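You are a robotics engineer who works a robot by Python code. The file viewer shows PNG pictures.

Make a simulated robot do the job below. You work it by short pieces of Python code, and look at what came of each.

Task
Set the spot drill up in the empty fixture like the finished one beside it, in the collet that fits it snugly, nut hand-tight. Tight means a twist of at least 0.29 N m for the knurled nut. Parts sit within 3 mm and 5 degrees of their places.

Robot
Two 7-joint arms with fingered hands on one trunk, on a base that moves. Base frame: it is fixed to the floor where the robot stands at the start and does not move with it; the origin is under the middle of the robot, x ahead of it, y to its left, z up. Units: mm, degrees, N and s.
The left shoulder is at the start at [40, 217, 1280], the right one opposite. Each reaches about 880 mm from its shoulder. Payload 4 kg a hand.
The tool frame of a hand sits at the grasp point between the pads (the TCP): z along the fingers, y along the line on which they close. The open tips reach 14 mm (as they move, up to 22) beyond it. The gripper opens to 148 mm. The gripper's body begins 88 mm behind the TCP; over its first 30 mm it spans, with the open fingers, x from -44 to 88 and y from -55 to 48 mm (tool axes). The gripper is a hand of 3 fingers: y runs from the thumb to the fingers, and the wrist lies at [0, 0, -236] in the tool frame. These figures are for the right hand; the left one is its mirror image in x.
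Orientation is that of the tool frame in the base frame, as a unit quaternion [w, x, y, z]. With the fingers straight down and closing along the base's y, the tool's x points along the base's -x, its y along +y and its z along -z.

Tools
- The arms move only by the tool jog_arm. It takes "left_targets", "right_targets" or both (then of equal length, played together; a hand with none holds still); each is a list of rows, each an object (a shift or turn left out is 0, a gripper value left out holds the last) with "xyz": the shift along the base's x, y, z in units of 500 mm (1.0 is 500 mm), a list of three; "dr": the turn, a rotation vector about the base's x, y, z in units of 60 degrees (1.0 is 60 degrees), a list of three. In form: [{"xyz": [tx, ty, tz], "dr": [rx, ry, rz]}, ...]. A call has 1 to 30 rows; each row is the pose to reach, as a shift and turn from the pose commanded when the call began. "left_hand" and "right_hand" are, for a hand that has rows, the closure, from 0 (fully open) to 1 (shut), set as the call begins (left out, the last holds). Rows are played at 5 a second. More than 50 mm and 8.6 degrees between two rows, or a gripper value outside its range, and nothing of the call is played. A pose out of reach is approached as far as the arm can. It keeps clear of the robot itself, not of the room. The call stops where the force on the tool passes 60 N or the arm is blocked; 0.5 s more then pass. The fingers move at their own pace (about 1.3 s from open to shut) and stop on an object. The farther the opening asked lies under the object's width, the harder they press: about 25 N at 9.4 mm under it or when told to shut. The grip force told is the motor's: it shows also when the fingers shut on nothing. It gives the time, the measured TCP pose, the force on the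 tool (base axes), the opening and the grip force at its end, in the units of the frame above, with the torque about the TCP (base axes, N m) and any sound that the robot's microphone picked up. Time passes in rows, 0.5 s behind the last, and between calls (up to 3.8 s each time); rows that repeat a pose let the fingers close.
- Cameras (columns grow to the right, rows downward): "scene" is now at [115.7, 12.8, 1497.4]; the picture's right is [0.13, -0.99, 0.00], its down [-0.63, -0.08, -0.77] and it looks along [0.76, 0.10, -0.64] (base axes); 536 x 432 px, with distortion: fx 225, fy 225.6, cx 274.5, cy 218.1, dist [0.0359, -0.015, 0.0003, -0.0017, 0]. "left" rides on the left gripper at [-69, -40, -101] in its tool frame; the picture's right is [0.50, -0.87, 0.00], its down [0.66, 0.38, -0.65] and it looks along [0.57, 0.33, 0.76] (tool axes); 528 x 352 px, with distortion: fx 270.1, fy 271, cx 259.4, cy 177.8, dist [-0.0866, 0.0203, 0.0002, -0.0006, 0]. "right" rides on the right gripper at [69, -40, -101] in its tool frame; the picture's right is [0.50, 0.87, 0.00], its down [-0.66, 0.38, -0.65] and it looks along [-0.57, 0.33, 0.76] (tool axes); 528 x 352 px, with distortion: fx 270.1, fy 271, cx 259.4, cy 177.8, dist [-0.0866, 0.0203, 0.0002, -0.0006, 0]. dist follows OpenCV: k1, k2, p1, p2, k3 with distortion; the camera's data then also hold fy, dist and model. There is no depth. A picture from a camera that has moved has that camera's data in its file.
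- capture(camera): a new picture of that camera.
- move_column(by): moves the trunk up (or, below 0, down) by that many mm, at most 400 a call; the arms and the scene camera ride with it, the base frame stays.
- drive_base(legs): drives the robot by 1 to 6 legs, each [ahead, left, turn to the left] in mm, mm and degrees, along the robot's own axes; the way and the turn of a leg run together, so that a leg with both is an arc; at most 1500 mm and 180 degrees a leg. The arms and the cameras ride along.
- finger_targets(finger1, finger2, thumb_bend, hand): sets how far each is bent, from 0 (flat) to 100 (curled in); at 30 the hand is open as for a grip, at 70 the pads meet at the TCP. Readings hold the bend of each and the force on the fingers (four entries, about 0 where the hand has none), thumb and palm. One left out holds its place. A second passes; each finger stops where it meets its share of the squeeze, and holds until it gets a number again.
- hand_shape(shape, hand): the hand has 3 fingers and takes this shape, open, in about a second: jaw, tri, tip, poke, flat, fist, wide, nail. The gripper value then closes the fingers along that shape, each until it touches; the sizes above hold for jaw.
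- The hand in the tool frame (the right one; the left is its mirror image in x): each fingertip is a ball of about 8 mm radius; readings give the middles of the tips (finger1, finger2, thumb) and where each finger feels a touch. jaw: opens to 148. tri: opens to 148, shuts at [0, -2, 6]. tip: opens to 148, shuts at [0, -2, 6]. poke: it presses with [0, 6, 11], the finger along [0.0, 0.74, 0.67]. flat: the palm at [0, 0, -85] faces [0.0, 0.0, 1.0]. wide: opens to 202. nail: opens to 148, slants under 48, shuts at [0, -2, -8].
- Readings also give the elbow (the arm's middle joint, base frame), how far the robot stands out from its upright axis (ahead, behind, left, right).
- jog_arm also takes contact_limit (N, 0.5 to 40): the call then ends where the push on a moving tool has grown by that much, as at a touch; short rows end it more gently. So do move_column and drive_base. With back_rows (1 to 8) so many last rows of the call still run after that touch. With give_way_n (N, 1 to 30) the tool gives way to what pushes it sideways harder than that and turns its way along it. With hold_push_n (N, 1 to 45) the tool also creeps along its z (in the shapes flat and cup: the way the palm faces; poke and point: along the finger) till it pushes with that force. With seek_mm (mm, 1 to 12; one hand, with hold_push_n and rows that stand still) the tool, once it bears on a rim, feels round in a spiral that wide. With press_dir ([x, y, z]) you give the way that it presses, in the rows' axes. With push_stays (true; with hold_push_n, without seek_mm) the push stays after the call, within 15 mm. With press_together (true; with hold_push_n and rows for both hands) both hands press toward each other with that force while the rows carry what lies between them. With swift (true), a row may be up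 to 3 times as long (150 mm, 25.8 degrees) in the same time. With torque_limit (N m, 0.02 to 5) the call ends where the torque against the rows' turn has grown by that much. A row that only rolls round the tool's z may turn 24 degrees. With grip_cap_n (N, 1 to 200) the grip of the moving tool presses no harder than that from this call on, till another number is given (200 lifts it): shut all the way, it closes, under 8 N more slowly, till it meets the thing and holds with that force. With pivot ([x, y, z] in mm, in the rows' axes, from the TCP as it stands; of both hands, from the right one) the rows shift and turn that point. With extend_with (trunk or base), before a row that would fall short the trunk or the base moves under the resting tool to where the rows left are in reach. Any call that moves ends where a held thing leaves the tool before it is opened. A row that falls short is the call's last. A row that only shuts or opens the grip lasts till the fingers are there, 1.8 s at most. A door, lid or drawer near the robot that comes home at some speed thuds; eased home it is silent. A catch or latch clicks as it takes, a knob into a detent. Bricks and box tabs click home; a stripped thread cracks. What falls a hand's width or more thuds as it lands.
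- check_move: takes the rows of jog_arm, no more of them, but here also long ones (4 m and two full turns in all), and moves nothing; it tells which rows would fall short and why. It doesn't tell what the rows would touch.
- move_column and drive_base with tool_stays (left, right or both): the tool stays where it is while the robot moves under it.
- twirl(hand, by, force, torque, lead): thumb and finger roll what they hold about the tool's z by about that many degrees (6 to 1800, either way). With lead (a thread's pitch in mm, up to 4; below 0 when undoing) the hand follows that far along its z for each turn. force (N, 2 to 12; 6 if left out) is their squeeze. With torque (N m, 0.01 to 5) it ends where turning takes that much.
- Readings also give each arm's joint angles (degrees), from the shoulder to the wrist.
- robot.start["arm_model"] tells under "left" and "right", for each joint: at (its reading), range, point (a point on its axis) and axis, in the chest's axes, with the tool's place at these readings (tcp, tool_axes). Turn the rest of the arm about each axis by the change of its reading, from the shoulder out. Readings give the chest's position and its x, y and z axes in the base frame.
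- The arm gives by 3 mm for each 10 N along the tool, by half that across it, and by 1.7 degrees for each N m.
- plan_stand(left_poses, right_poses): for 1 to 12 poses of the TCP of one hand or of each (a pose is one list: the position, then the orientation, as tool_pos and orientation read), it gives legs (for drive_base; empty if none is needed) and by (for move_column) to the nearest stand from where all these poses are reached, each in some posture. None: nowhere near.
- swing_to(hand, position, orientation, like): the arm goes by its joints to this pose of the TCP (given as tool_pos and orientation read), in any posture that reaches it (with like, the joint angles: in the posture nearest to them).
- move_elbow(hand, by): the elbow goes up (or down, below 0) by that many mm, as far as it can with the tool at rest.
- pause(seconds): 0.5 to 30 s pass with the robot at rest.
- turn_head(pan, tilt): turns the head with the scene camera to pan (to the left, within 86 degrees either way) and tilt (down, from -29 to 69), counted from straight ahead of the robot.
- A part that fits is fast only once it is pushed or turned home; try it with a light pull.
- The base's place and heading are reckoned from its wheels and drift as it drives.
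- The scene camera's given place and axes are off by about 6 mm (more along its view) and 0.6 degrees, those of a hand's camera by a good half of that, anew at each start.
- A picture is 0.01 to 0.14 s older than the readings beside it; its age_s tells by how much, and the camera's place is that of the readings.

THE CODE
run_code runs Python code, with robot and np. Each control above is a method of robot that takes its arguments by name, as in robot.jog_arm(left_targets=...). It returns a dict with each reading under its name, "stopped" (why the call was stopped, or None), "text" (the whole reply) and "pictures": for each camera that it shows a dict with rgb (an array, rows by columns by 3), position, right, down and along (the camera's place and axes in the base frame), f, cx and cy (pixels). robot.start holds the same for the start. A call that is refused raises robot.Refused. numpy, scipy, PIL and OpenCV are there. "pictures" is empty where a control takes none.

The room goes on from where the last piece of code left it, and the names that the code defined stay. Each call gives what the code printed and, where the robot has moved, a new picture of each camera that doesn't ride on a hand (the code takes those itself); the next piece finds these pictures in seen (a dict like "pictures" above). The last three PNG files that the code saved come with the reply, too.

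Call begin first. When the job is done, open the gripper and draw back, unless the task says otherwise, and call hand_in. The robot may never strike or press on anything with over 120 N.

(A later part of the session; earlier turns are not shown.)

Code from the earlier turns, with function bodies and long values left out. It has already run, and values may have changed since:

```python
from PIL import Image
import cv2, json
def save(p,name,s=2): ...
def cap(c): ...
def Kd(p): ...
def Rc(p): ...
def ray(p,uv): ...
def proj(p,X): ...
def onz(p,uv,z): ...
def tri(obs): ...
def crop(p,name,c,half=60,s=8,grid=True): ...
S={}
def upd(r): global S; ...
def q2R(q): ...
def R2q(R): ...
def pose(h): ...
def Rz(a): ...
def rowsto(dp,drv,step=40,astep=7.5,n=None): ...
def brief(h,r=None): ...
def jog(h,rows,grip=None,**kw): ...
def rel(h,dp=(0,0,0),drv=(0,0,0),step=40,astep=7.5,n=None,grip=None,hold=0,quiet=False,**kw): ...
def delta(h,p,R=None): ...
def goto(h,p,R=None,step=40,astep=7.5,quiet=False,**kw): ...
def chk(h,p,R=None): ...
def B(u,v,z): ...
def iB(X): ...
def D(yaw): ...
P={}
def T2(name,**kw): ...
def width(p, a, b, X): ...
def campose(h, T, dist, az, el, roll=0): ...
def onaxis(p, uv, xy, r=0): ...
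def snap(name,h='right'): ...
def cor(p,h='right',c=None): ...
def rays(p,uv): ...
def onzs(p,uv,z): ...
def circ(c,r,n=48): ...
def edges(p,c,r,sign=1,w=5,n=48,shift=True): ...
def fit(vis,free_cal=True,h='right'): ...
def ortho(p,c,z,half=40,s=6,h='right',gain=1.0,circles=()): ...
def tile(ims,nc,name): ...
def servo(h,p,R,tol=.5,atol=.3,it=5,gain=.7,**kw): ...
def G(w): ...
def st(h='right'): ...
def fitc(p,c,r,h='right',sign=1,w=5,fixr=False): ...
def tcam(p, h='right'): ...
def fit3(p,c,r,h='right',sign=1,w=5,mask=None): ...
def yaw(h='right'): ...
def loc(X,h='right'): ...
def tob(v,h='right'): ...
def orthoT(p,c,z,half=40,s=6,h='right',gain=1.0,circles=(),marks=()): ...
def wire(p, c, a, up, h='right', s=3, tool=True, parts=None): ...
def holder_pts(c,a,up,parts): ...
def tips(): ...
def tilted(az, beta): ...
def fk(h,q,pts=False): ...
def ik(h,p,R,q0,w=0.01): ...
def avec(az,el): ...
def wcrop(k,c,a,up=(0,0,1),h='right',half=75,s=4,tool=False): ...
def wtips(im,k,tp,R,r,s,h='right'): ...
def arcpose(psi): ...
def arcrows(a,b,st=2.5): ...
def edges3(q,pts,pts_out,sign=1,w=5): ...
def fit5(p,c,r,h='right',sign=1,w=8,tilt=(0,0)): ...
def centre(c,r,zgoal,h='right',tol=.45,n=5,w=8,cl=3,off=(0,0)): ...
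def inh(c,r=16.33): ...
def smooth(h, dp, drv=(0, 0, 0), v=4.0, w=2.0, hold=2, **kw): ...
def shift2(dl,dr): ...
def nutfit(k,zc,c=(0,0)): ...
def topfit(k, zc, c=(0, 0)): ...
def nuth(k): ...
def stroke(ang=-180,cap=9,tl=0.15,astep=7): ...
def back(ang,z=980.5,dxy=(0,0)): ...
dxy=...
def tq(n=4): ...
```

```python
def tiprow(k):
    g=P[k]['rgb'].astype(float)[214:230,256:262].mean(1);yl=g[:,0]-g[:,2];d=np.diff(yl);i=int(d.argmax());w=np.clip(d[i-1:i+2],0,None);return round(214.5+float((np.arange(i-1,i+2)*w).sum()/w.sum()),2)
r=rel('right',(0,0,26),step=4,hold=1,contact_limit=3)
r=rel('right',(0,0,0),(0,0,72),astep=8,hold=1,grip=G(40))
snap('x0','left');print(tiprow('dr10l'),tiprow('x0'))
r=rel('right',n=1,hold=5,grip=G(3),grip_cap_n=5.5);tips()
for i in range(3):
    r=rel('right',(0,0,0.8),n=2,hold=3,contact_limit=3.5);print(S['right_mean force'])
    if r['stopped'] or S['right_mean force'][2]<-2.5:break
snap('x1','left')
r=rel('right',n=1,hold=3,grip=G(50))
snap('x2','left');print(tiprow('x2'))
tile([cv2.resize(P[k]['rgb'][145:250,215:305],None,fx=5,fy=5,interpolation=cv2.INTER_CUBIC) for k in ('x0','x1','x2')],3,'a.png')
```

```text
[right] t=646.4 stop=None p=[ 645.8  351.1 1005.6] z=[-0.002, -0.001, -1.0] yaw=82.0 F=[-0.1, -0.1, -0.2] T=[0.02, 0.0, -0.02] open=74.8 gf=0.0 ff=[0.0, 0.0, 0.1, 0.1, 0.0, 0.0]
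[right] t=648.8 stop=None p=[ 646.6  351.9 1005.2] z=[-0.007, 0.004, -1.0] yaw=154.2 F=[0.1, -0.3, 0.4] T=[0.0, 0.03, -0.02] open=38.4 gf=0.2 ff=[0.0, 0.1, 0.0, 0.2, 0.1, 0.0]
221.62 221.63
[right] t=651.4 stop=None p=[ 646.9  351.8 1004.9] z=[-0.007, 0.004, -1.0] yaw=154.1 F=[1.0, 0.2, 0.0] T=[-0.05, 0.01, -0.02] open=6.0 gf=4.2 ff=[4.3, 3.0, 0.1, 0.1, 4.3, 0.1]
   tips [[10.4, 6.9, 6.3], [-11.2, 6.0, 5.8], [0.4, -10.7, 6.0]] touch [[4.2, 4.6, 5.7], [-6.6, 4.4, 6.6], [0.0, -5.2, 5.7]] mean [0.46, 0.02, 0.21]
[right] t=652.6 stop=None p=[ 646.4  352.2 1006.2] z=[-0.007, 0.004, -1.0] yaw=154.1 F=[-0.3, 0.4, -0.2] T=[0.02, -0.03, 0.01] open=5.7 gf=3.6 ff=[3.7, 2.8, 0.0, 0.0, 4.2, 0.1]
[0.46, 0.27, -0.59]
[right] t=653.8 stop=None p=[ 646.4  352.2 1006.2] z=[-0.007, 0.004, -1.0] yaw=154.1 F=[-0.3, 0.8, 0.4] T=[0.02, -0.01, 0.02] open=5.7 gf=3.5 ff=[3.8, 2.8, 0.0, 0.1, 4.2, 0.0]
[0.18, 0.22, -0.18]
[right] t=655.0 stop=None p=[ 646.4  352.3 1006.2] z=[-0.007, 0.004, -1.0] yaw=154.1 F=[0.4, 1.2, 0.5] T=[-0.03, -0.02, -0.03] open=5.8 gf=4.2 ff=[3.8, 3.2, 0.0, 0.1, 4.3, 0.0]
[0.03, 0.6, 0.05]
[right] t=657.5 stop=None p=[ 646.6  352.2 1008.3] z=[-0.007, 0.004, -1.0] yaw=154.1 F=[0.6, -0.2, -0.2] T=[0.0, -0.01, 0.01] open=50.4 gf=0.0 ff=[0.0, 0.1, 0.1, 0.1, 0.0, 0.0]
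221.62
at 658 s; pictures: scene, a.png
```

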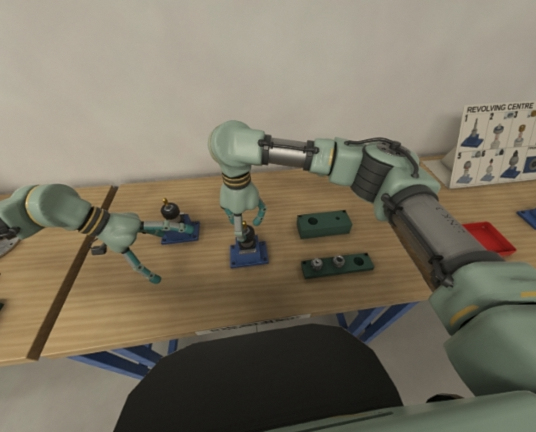

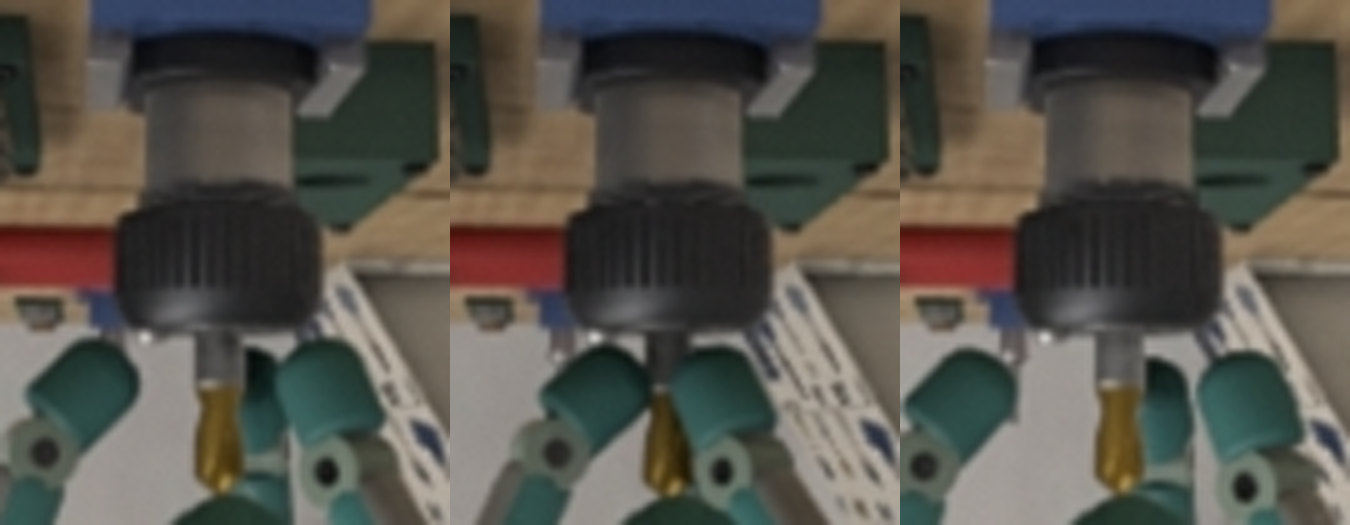

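```python
tile([cv2.resize(P[k]['rgb'][205:250,240:280],None,fx=11,fy=11,interpolation=cv2.INTER_CUBIC) for k in ('x0','x1','x2')],3,'a.png')
r=rel('right',(0,0,90),step=12,hold=0,grip=G(80))
r=goto('right',B(680,-60,1100),D(60),step=30,hold=1)
FIN=np.array([700,597,975.]);OUR=np.array([645,351.5,975.])
for az in (-15,-30,-45):
    for T in (OUR,FIN):
        p,R=campose('left',T,245,az,8);print(az,p,iB(p));chk('left',p,R)
```

```text
[right] t=660.1 stop=None p=[ 645.1  352.  1096.8] z=[-0.007, 0.004, -1.0] yaw=154.0 F=[-0.2, -0.4, 0.7] T=[0.04, 0.02, -0.01] open=79.3 gf=0.0 ff=[0.1, 0.1, 0.0, 0.0, 0.0, 0.0]
[right] t=663.6 stop=None p=[ 668.7  139.9 1099.9] z=[0.001, -0.009, -1.0] yaw=60.2 F=[1.1, -1.2, 0.0] T=[0.0, -0.03, -0.03] open=79.3 gf=0.0 ff=[0.1, 0.0, 0.1, 0.0, 0.1, 0.0]
-15 [532.87 381.37 985.86] [621.09 208.91 985.86]
left hand would fall short: row 9, 10 (row 9: joint 5 at its end (1 is at the shoulder); short by 18.0 mm and 6.0 degrees; the last pose is in reach with the trunk moved by 50.0 mm; with extend_with the robot looks for a place from which the rows are in reach)
left fingertips at the last pose, as now bent (base frame): [[488.0, 321.0, 953.0], [596.0, 365.0, 1035.0], [525.0, 458.0, 954.0]]
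-15 [587.87 626.87 985.86] [745.47 427.6  985.86]
every row is in reach
left fingertips at the last pose, as now bent (base frame): [[543.0, 566.0, 953.0], [651.0, 610.0, 1035.0], [580.0, 703.0, 954.0]]
-30 [544.43 409.37 985.86] [640.33 232.31 985.86]
every row is in reach
left fingertips at the last pose, as now bent (base frame): [[485.0, 362.0, 953.0], [601.0, 377.0, 1035.0], [556.0, 485.0, 954.0]]
-30 [599.43 654.87 985.86] [764.7  451.   985.86]
every row is in reach
left fingertips at the last pose, as now bent (base frame): [[540.0, 608.0, 953.0], [656.0, 622.0, 1035.0], [611.0, 731.0, 954.0]]
-45 [562.83 433.43 985.86] [664.96 249.94 985.86]
every row is in reach
left fingertips at the last pose, as now bent (base frame): [[493.0, 403.0, 953.0], [608.0, 387.0, 1035.0], [594.0, 503.0, 954.0]]
-45 [617.83 678.93 985.86] [789.34 468.63 985.86]
every row is in reach
left fingertips at the last pose, as now bent (base frame): [[548.0, 648.0, 953.0], [663.0, 633.0, 1035.0], [649.0, 749.0, 954.0]]
at 664 s; pictures: scene, a.png
```

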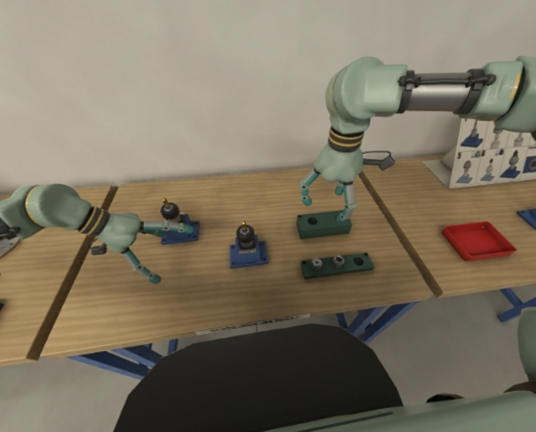

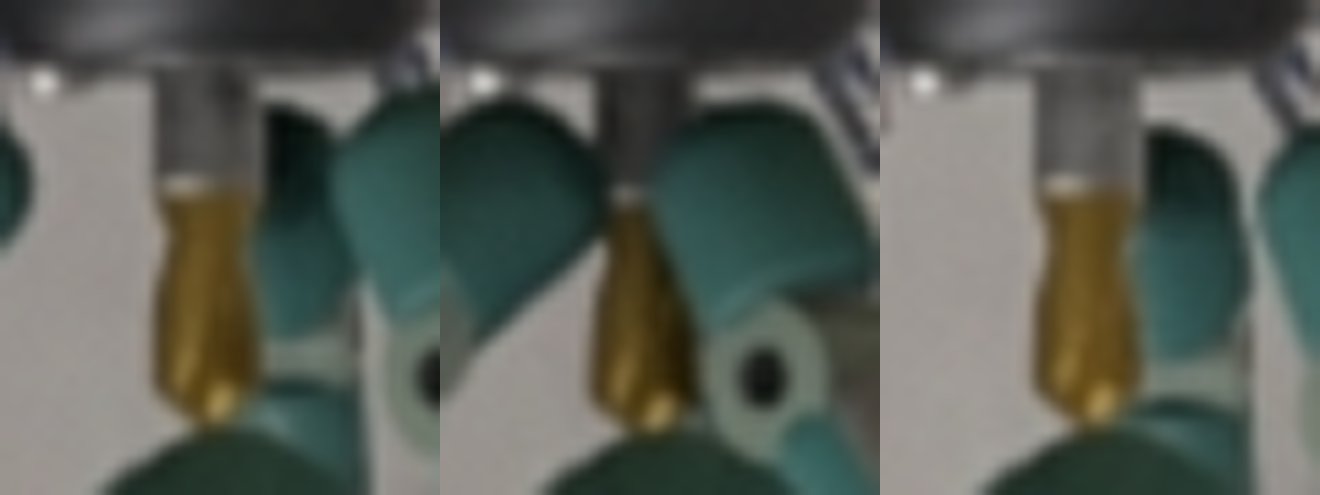

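```python
p1,R=campose('left',OUR,250,-45,8);p2,_=campose('left',FIN,250,-45,8)
bk=-np.array([np.cos(np.radians(-45)),np.sin(np.radians(-45)),0])
r=goto('left',p1+60*bk,R,step=15,astep=4,contact_limit=5)
r=goto('left',p1,R,step=12,hold=2,contact_limit=5)
snap('z1','left')
r=goto('left',p1+70*bk,R,step=15,quiet=True)
r=goto('left',p2+70*bk,R,step=25,quiet=True)
r=goto('left',p2,R,step=12,hold=2,contact_limit=5)
snap('z2','left')
tile([cv2.resize(P[k]['rgb'][95:250,210:310],None,fx=7,fy=7,interpolation=cv2.INTER_CUBIC)[::-1,::-1] for k in ('z1','z2')],2,'a.png')
```

```text
[left] t=667.5 stop=None p=[518.  478.8 983.6] z=[0.466, -0.466, -0.752] yaw=158.3 F=[0.2, -0.4, -0.8] T=[0.01, 0.03, 0.01] open=147.8 gf=0.1 ff=[0.1, 0.0, 0.0, 0.1, 0.1, 0.1]
[left] t=670.5 stop=None p=[556.9 437.3 988.1] z=[0.466, -0.466, -0.752] yaw=158.3 F=[0.2, -0.8, 0.0] T=[0.02, -0.02, 0.0] open=147.8 gf=0.1 ff=[0.0, 0.1, 0.1, 0.0, 0.0, 0.0]
[left] t=678.7 stop=None p=[614.2 682.1 984.5] z=[0.467, -0.465, -0.753] yaw=158.3 F=[0.9, 0.1, 0.5] T=[0.0, -0.03, -0.01] open=147.8 gf=0.1 ff=[0.1, 0.0, 0.0, 0.0, 0.0, 0.1]
at 679 s; pictures: scene, a.png
```

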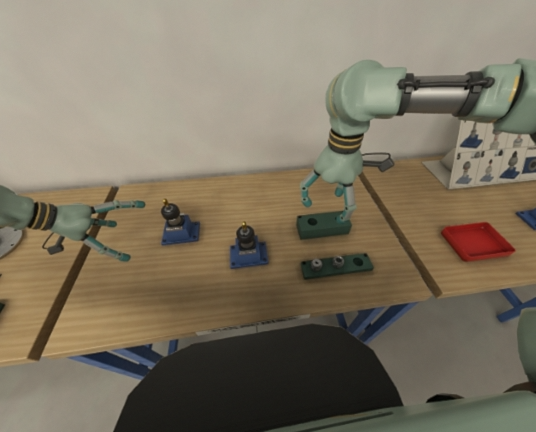

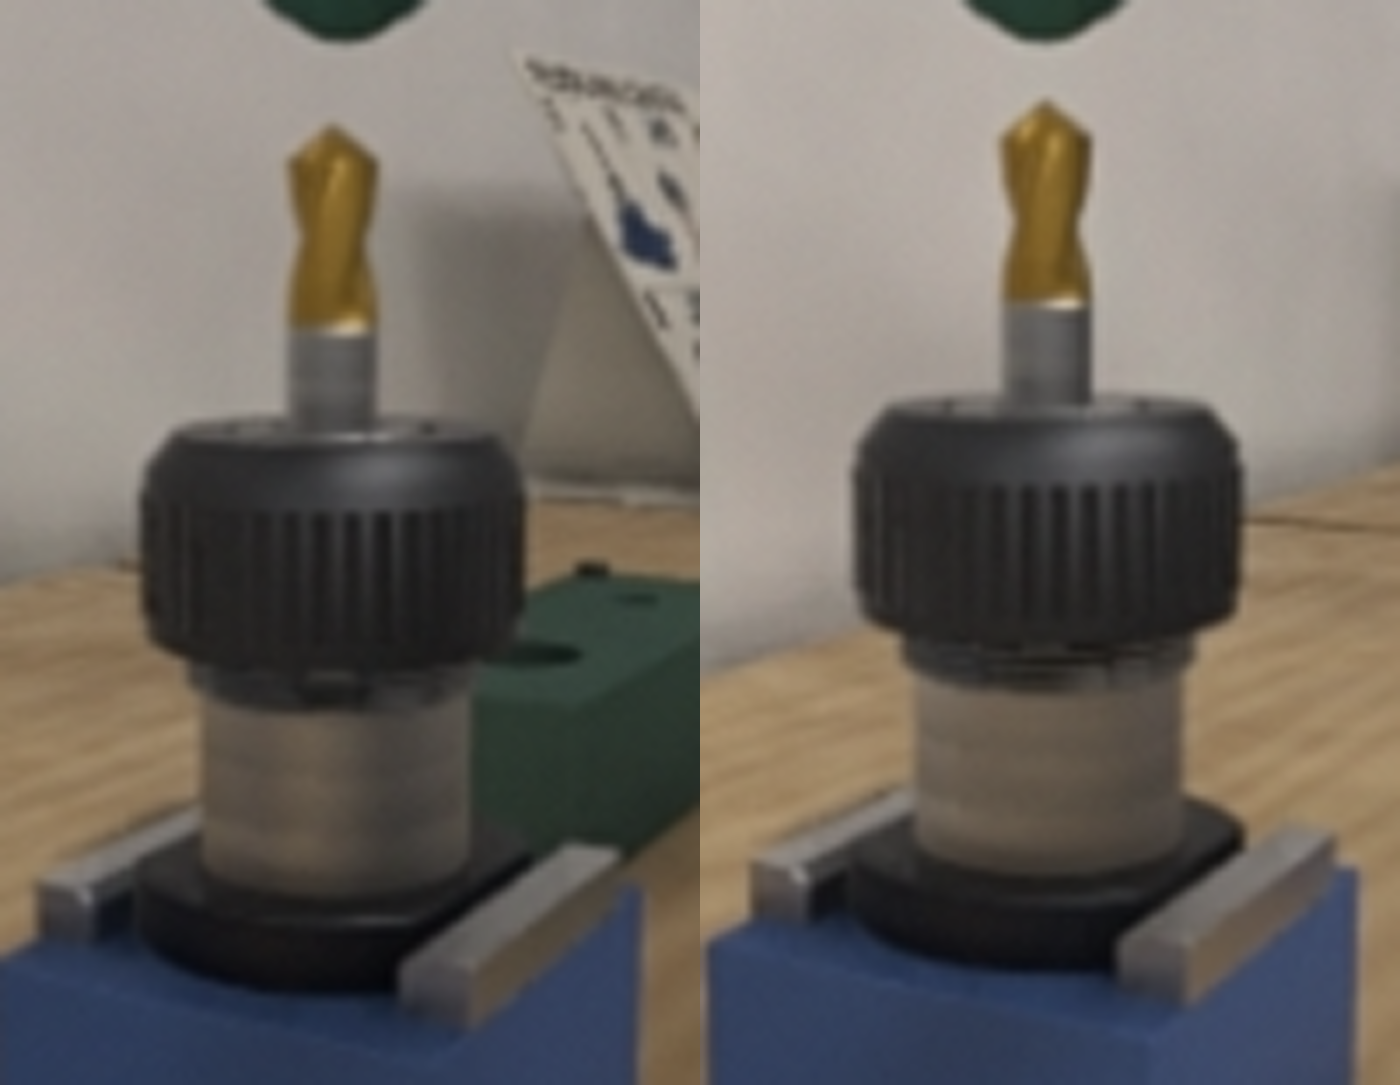

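```python
r=goto('left',p2+70*bk,R,step=15,quiet=True)
r=goto('left',p1+100*bk,R,step=25,hold=1)
r=goto('right',[645.3,351.5,1100],D(-14),step=30,hold=1,grip=G(44))
r=goto('right',[645.3,351.5,1045],D(-14),step=12,hold=2,contact_limit=3)
snap('y0');zf=928-pose('right')[0][2]
Image.fromarray(np.array(Image.fromarray(orthoT(P['y0'],[0,0],zf,50,9,gain=1.8,circles=[27])).rotate(-30,Image.BICUBIC))).save('a.png')
snap('y0l','left');crop(P['y0l'],'b.png',(260,180),(50,60),8)
```

```text
[left] t=684.8 stop=None p=[488.6 507.9 985.6] z=[0.472, -0.47, -0.746] yaw=157.9 F=[0.5, -0.7, -1.2] T=[-0.01, -0.03, 0.0] open=147.8 gf=0.0 ff=[0.0, 0.1, 0.1, 0.0, 0.0, 0.0]
[right] t=687.7 stop=None p=[ 646.6  353.7 1101.2] z=[0.007, -0.005, -1.0] yaw=-14.0 F=[1.3, -0.3, -0.4] T=[0.01, -0.04, -0.01] open=43.1 gf=0.1 ff=[0.0, 0.0, 0.0, 0.0, 0.1, 0.0]
[right] t=690.5 stop=None p=[ 645.1  350.6 1044.1] z=[-0.006, -0.001, -1.0] yaw=-13.8 F=[-0.2, 0.9, 0.9] T=[-0.02, 0.0, -0.02] open=43.1 gf=0.1 ff=[0.0, 0.1, 0.0, 0.0, 0.1, 0.0]
at 692 s; pictures: scene, a.png, b.png
```

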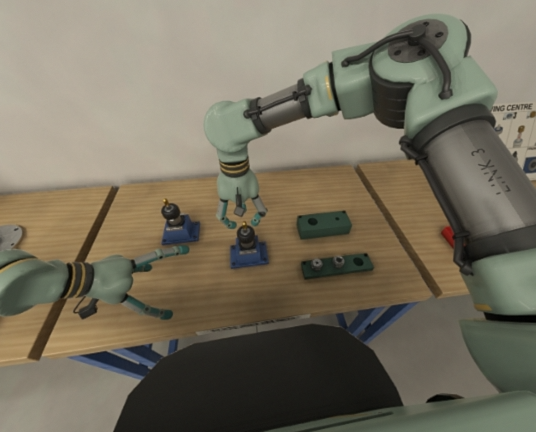

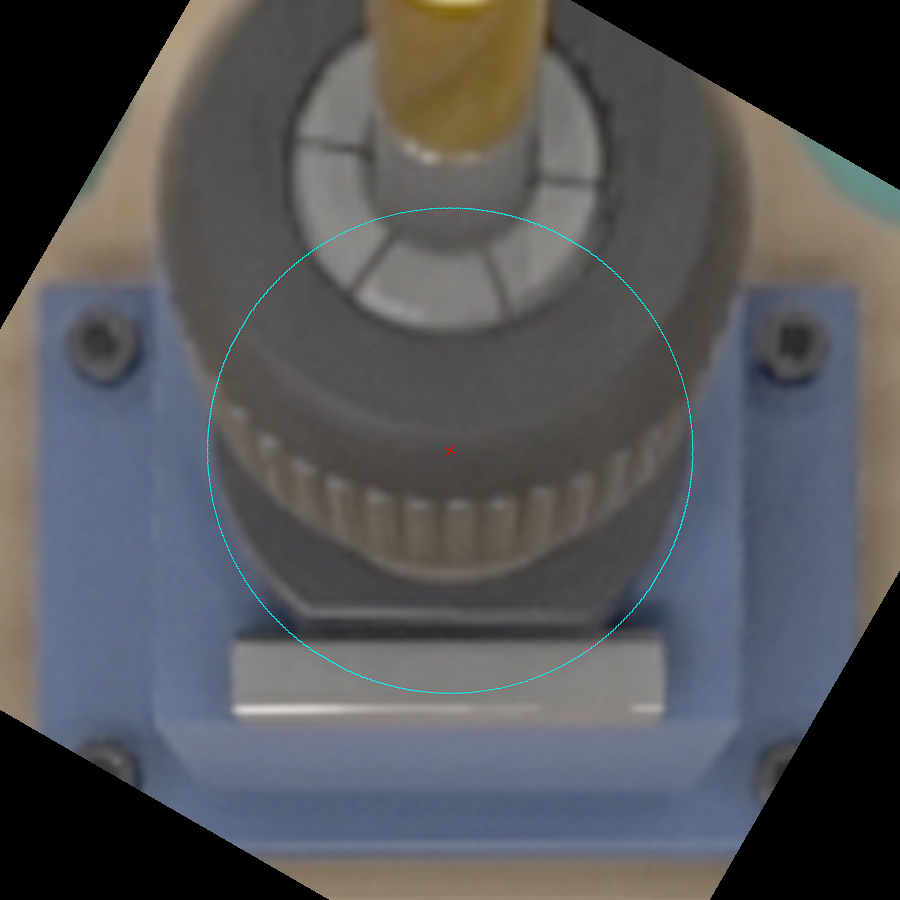

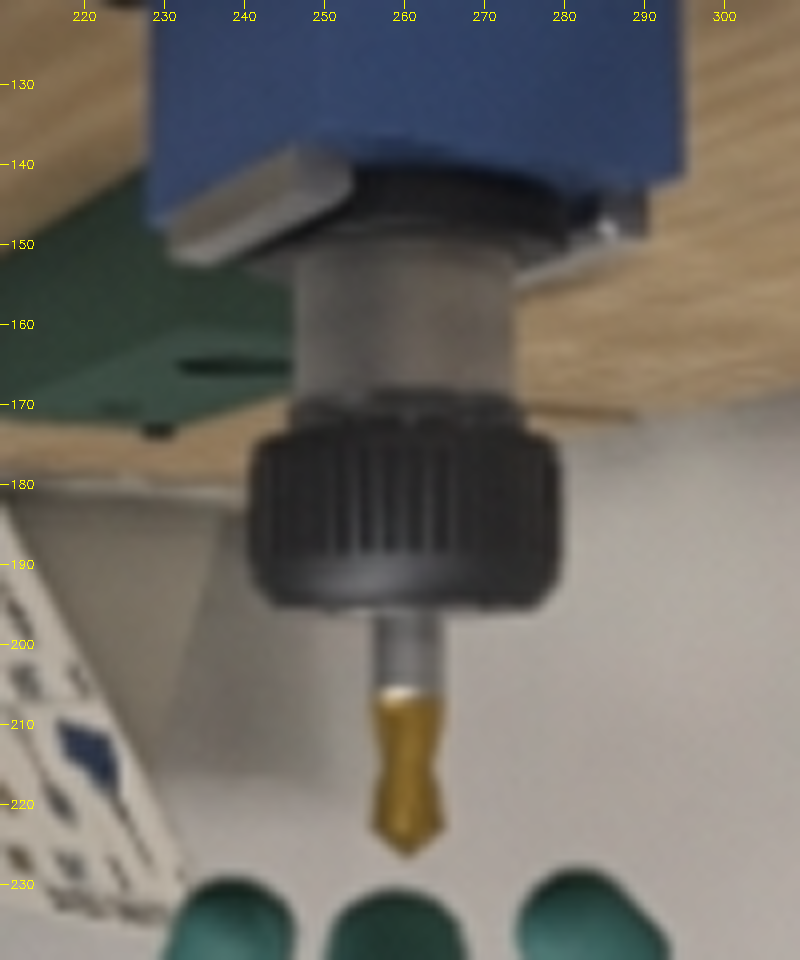

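```python
def tiprow2(k):
    g=P[k]['rgb'].astype(float)[218:236,259:262].mean(1);yl=g[:,0]-g[:,2];d=-np.diff(yl);i=int(d.argmax());w=np.clip(d[max(i-2,0):i+3],0,None);return round(218.5+float((np.arange(max(i-2,0),i+3)*w).sum()/w.sum()),2)
r=rel('right',(0,0.5,-39),step=6,hold=2,contact_limit=3)
r=rel('right',n=1,hold=5,grip=G(1),grip_cap_n=7);tips()
snap('y1','left')
r=rel('right',(0,0,4),step=.7,hold=3,contact_limit=3.5);print(S['right_mean force'])
snap('y2','left')
r=rel('right',(0,0,-8),step=.7,hold=1,contact_limit=6);print(S['right_mean force'])
snap('y3','left')
r=rel('right',n=1,hold=3,grip=G(50))
snap('y4','left')
tile([cv2.resize(P[k]['rgb'][165:240,238:283],None,fx=7,fy=7,interpolation=cv2.INTER_CUBIC) for k in ('y1','y2','y3','y4')],4,'a.png')
print([tiprow2(k) for k in ('y0l','y1','y2','y3','y4')])
```

```text
[right] t=693.6 stop=None p=[ 643.5  350.  1006.4] z=[-0.004, -0.002, -1.0] yaw=-13.8 F=[0.1, 0.5, -0.2] T=[0.01, -0.01, -0.01] open=43.1 gf=0.1 ff=[0.0, 0.1, 0.0, 0.0, 0.0, 0.0]
[right] t=696.4 stop=None p=[ 643.4  350.  1006.2] z=[-0.01, 0.001, -1.0] yaw=-13.9 F=[-0.8, -0.4, 0.2] T=[0.01, 0.05, -0.02] open=7.3 gf=7.2 ff=[5.9, 6.0, 0.0, 0.0, 6.0, 0.0]
   tips [[9.5, 4.9, 6.1], [-12.4, 7.1, 6.2], [0.9, -9.5, 5.4]] touch [[3.9, 3.9, 6.5], [-7.4, 4.2, 5.6], [-1.8, -3.9, 5.9]] mean [-0.13, 0.01, 0.18]
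[right] t=698.9 stop=None p=[ 644.5  350.6 1009.1] z=[-0.006, -0.003, -1.0] yaw=-13.8 F=[-1.3, -1.0, -1.3] T=[-0.06, -0.02, -0.01] open=7.5 gf=7.3 ff=[5.7, 6.1, 0.0, 0.0, 6.4, 0.0]
[-0.69, -1.19, -1.74]
[right] t=702.7 stop=stopped in row 13 (right hand): the force on the tool changed by as much as was asked; the commanded pose now lies on the row's line, as far along as the tool got p=[ 643.6  350.6 1007.2] z=[-0.008, -0.001, -1.0] yaw=-13.8 F=[-0.1, -0.6, 1.9] T=[-0.04, 0.03, 0.0] open=6.9 gf=7.2 ff=[6.4, 6.7, 0.0, 0.0, 6.7, 0.0]
[-1.02, -1.04, -1.14]
[right] t=705.1 stop=None p=[ 644.3  350.5 1005.3] z=[-0.006, -0.001, -1.0] yaw=-13.8 F=[0.7, 0.3, 0.3] T=[-0.01, 0.01, 0.0] open=49.7 gf=0.0 ff=[0.0, 0.0, 0.1, 0.0, 0.0, 0.0]
[225.46, 228.17, 218.67, 225.9, 218.7]
at 706 s; pictures: scene, a.png
```

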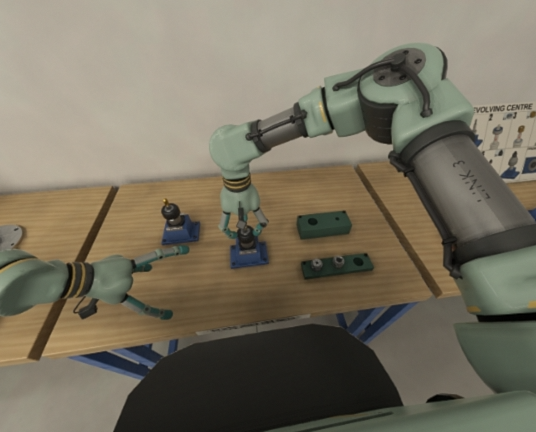

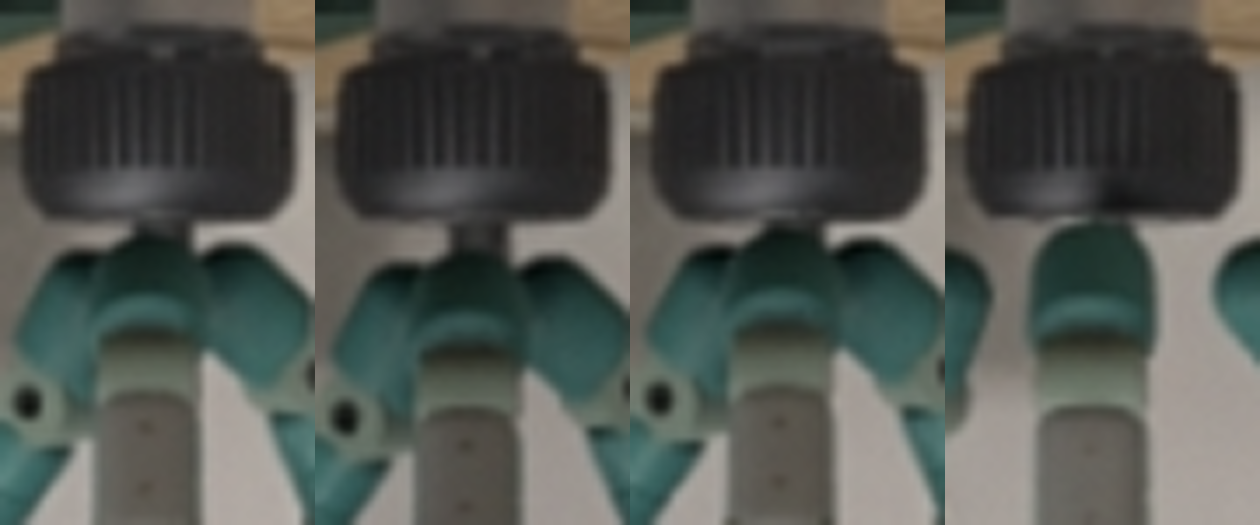

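```python
r=rel('right',n=1,hold=2,grip=G(68),quiet=True)
r=rel('right',(0,0,0),(0,0,128),astep=8,hold=1,quiet=True)
r=rel('right',np.array([645.4,351.0,979])-pose('right')[0],step=4,hold=2,contact_limit=3)
snap('t');x=topfit('t',8);print(x)
if np.linalg.norm(x[0])>1.2: rel('right',tob([x[0][0],x[0][1],0])*.7,hold=2)
r=rel('right',n=1,hold=5,grip=G(36),grip_cap_n=18);tips();print('start',tq(3))
def knurl():
    return snap('tl','left')['rgb'].astype(float).mean(2)[177:187,243:277].mean(0)
ks=[knurl()]
for i in range(10):
    r=rel('right',(0,0,0),(0,0,-1.5),n=2,hold=2,quiet=True,torque_limit=0.3)
    t=tq(3);ks.append(knurl());print(i,'yaw',round(yaw(),1),'T',t,r['stopped'],S['right_mean force'],'knurl change',round(float(np.abs(ks[-1]-ks[0]).mean()),2),[l for l in r['text'].split('\n') if 'heard' in l])
    if t>0.47 or r['stopped']:break
crop(P['tl'],'a.png',(260,185),(40,40),10)
```

```text
[right] t=712.5 stop=None p=[646.2 350.3 977.7] z=[-0.001, -0.009, -1.0] yaw=114.1 F=[-1.0, 0.1, 0.0] T=[0.0, -0.03, -0.02] open=67.3 gf=0.1 ff=[0.1, 0.1, 0.1, 0.1, 0.0, 0.0]
(array([-0.15, -0.39]), 0.24, 51)
[right] t=715.5 stop=None p=[645.3 350.7 977.4] z=[0.001, -0.01, -1.0] yaw=114.2 F=[1.8, -0.2, -0.5] T=[0.0, -0.03, 0.04] open=48.0 gf=17.7 ff=[13.7, 13.4, 0.1, 0.1, 15.8, 0.0]
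   tips [[26.1, 14.7, 4.9], [-25.5, 14.6, 4.9], [0.3, -30.9, 5.2]] touch [[20.7, 11.9, 4.4], [-22.1, 11.5, 5.1], [-0.5, -25.5, 5.6]] mean [0.94, 0.04, -0.11]
start 0.043
0 yaw 112.7 T 0.103 None [-0.79, -0.87, -2.98] knurl change 2.52 []
1 yaw 111.4 T 0.21 None [-1.23, -1.3, -4.01] knurl change 3.92 []
2 yaw 110.3 T 0.297 None [-0.57, -0.55, -1.02] knurl change 4.37 []
3 yaw 109.0 T 0.38 None [-0.41, -0.82, -3.17] knurl change 6.6 []
4 yaw 107.6 T 0.437 None [-0.07, -1.86, -3.56] knurl change 6.13 []
5 yaw 105.9 T 0.427 None [-0.24, -0.93, -3.95] knurl change 6.5 []
6 yaw 104.8 T 0.46 None [0.56, -1.15, -3.1] knurl change 8.7 []
7 yaw 103.2 T 0.463 None [0.05, -2.12, -1.23] knurl change 8.21 []
8 yaw 101.4 T 0.453 None [2.18, -0.54, -3.09] knurl change 7.78 []
9 yaw 100.0 T 0.513 None [0.32, -1.64, -3.36] knurl change 8.05 []
at 751 s; pictures: scene, a.png
```

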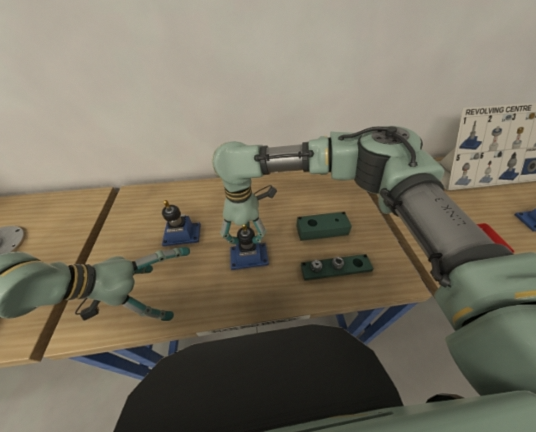

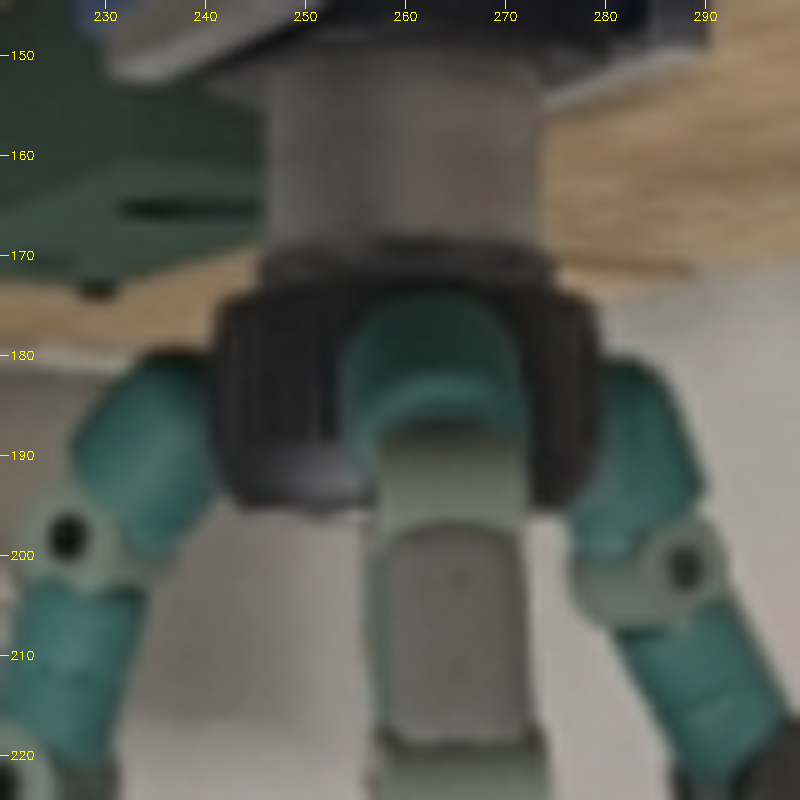

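```python
print('held',tq(6))
r=rel('right',n=1,hold=4,grip=G(70))
r=rel('right',(0,0,27),step=4,hold=1,contact_limit=3)
r=rel('right',(0,0,0),(0,0,70),astep=8,hold=1,grip=G(40),quiet=True)
snap('y5','left')
r=rel('right',n=1,hold=5,grip=G(1),grip_cap_n=7);tips()
r=rel('right',(0,0,4),step=.7,hold=3,contact_limit=3.5);print(S['right_mean force'])
snap('y6','left')
r=rel('right',(0,0,-8),step=.7,hold=1,contact_limit=5)
r=rel('right',n=1,hold=3,grip=G(50))
r=rel('right',(0,0,90),step=10,hold=1)
snap('y7','left')
tile([cv2.resize(P[k]['rgb'][135:240,232:288],None,fx=6,fy=6,interpolation=cv2.INTER_CUBIC) for k in ('y0l','y5','y6','y7')],4,'a.png')
print([tiprow2(k) for k in ('y0l','y7')])
```

```text
held 0.488
[right] t=756.6 stop=None p=[646.5 351.3 979.5] z=[-0.001, -0.007, -1.0] yaw=99.0 F=[0.2, 0.6, 0.9] T=[-0.03, 0.02, -0.02] open=69.4 gf=0.0 ff=[0.0, 0.0, 0.1, 0.0, 0.0, 0.1]
[right] t=758.9 stop=None p=[ 645.5  350.1 1006.1] z=[-0.001, -0.007, -1.0] yaw=99.0 F=[-0.5, 0.3, 0.4] T=[-0.01, -0.02, -0.02] open=69.4 gf=0.1 ff=[0.1, 0.0, 0.0, 0.0, 0.0, 0.1]
[right] t=764.0 stop=None p=[ 645.4  350.2 1006.1] z=[0.001, -0.006, -1.0] yaw=169.0 F=[0.7, 0.2, 0.0] T=[0.03, -0.01, -0.01] open=7.4 gf=6.7 ff=[6.1, 6.2, 0.0, 0.1, 7.4, 0.0]
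   tips [[10.3, 6.7, 6.1], [-9.4, 5.9, 5.5], [0.7, -11.3, 5.4]] touch [[5.9, 2.6, 5.7], [-5.5, 3.0, 6.1], [0.9, -5.5, 6.0]] mean [-0.09, 0.19, 0.06]
[right] t=766.0 stop=None p=[ 646.1  351.8 1009.7] z=[0.001, -0.006, -1.0] yaw=169.0 F=[0.5, 0.2, -1.3] T=[0.01, 0.01, -0.01] open=7.5 gf=7.0 ff=[6.0, 6.3, 0.0, 0.0, 7.0, 0.0]
[-0.16, 0.31, -0.73]
[right] t=769.7 stop=stopped in row 13 (right hand): the force on the tool changed by as much as was asked; the commanded pose now lies on the row's line, as far along as the tool got p=[ 645.7  352.5 1005.3] z=[0.001, -0.006, -1.0] yaw=169.0 F=[0.5, -0.9, 2.4] T=[0.0, 0.0, 0.02] open=7.8 gf=7.2 ff=[6.7, 6.4, 0.0, 0.0, 7.6, 0.0]
[right] t=771.6 stop=None p=[ 644.6  352.3 1004.3] z=[0.003, -0.006, -1.0] yaw=169.0 F=[0.2, -0.2, -0.8] T=[0.01, -0.03, 0.03] open=48.9 gf=0.0 ff=[0.0, 0.0, 0.0, 0.1, 0.1, 0.1]
[right] t=773.9 stop=None p=[ 646.5  350.5 1096.3] z=[0.003, -0.006, -1.0] yaw=169.0 F=[0.0, -0.6, 0.7] T=[0.01, 0.01, -0.01] open=48.9 gf=0.0 ff=[0.0, 0.0, 0.0, 0.1, 0.0, 0.0]
[225.46, 225.52]
at 774 s; pictures: scene, a.png
```

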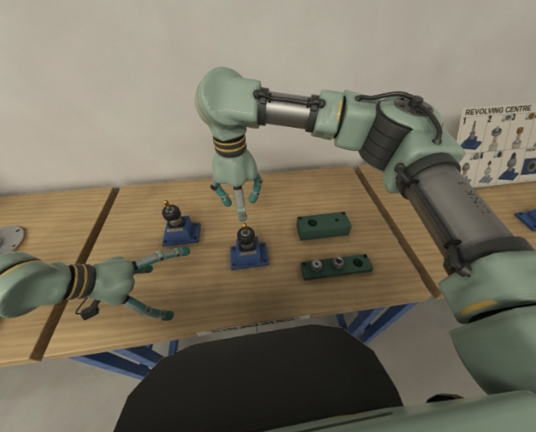

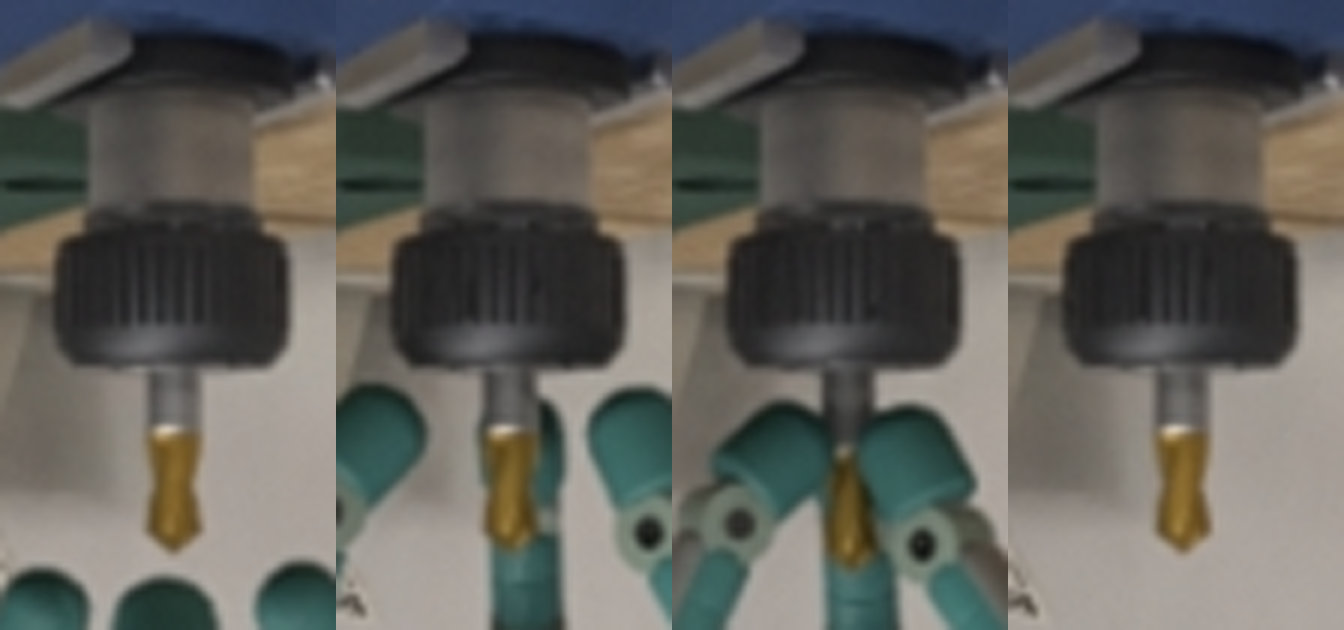

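```python
r=goto('right',B(600,-120,1130),D(60),step=30,hold=1,grip=0.0,grip_cap_n=200)
snap('fin_l','left')
p0,R0=pose('left')
r=goto('left',p0+[-40,70,110],R0,step=25,hold=1)
upd(robot.pause(seconds=2))
ps=cap('scene');crop(ps,'a.png',(275,240),(130,55),5)
crop(P['fin_l'],'b.png',(260,175),(50,65),7)
```

```text
[right] t=778.1 stop=None p=[ 607.1   61.6 1127.5] z=[0.004, -0.002, -1.0] yaw=60.3 F=[1.0, 0.7, -0.4] T=[-0.01, 0.0, 0.01] open=147.2 gf=0.1 ff=[0.1, 0.0, 0.1, 0.0, 0.0, 0.0]
[left] t=780.4 stop=None p=[ 448.9  579.3 1095.3] z=[0.474, -0.468, -0.746] yaw=158.1 F=[-0.3, -0.6, -0.2] T=[-0.01, 0.0, 0.02] open=147.8 gf=0.0 ff=[0.1, 0.0, 0.0, 0.1, 0.1, 0.0]
at 782 s; pictures: scene, a.png, b.png
```

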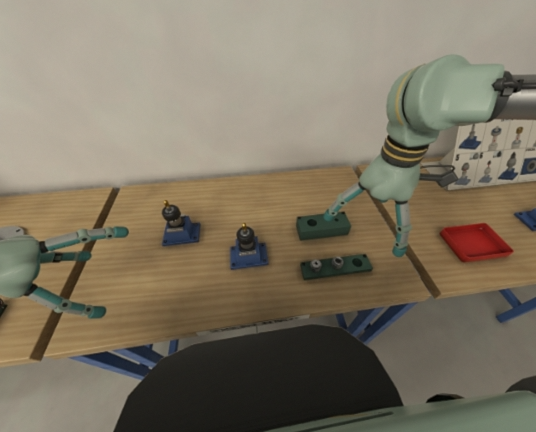

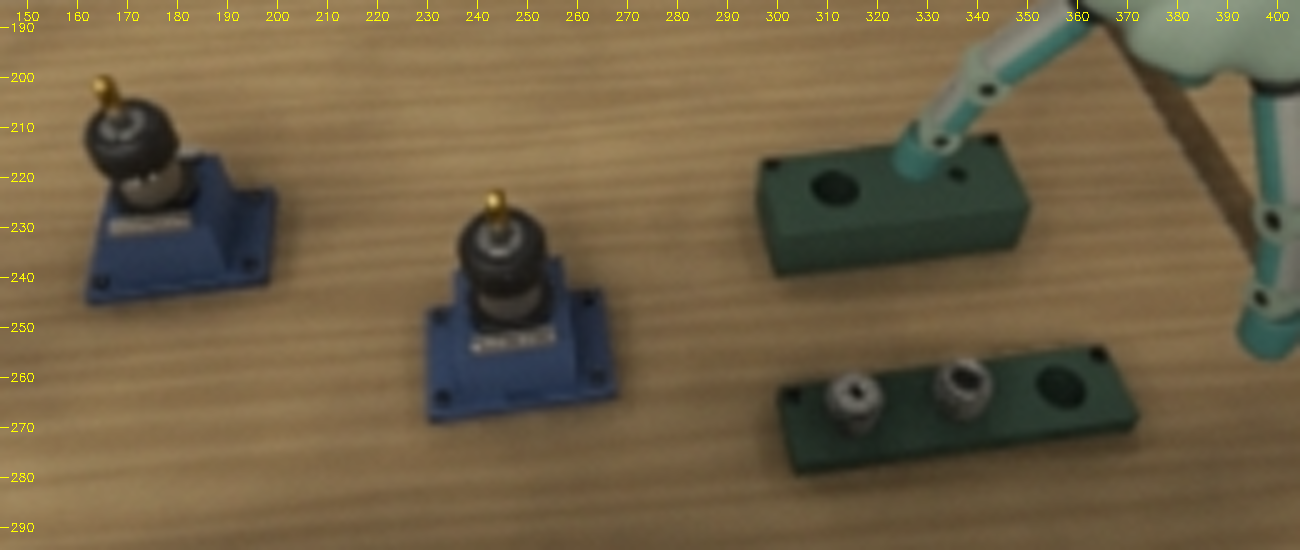

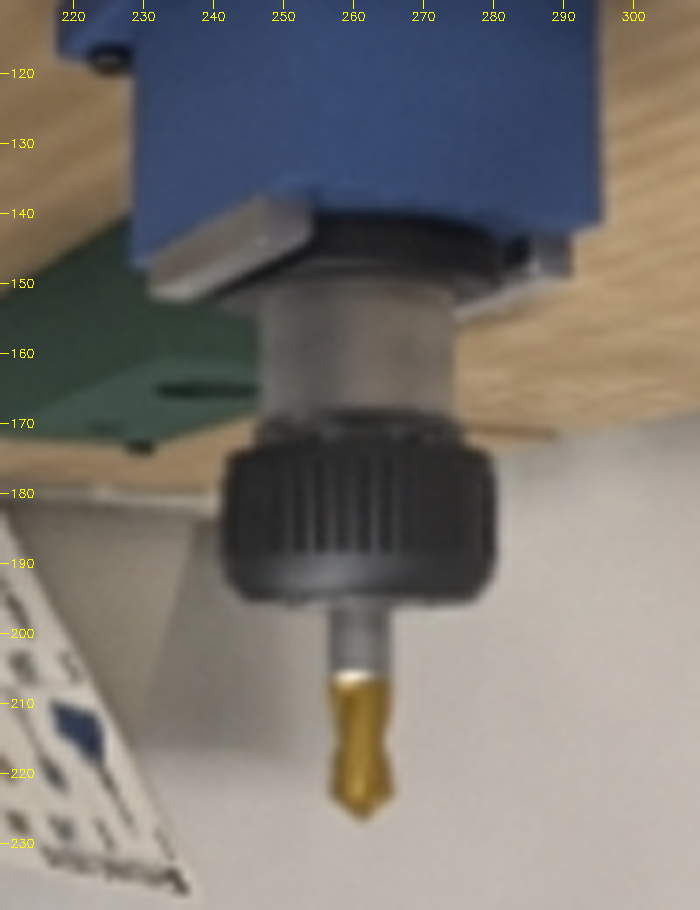

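Request:
hand_in()

```text
Handed in.
```

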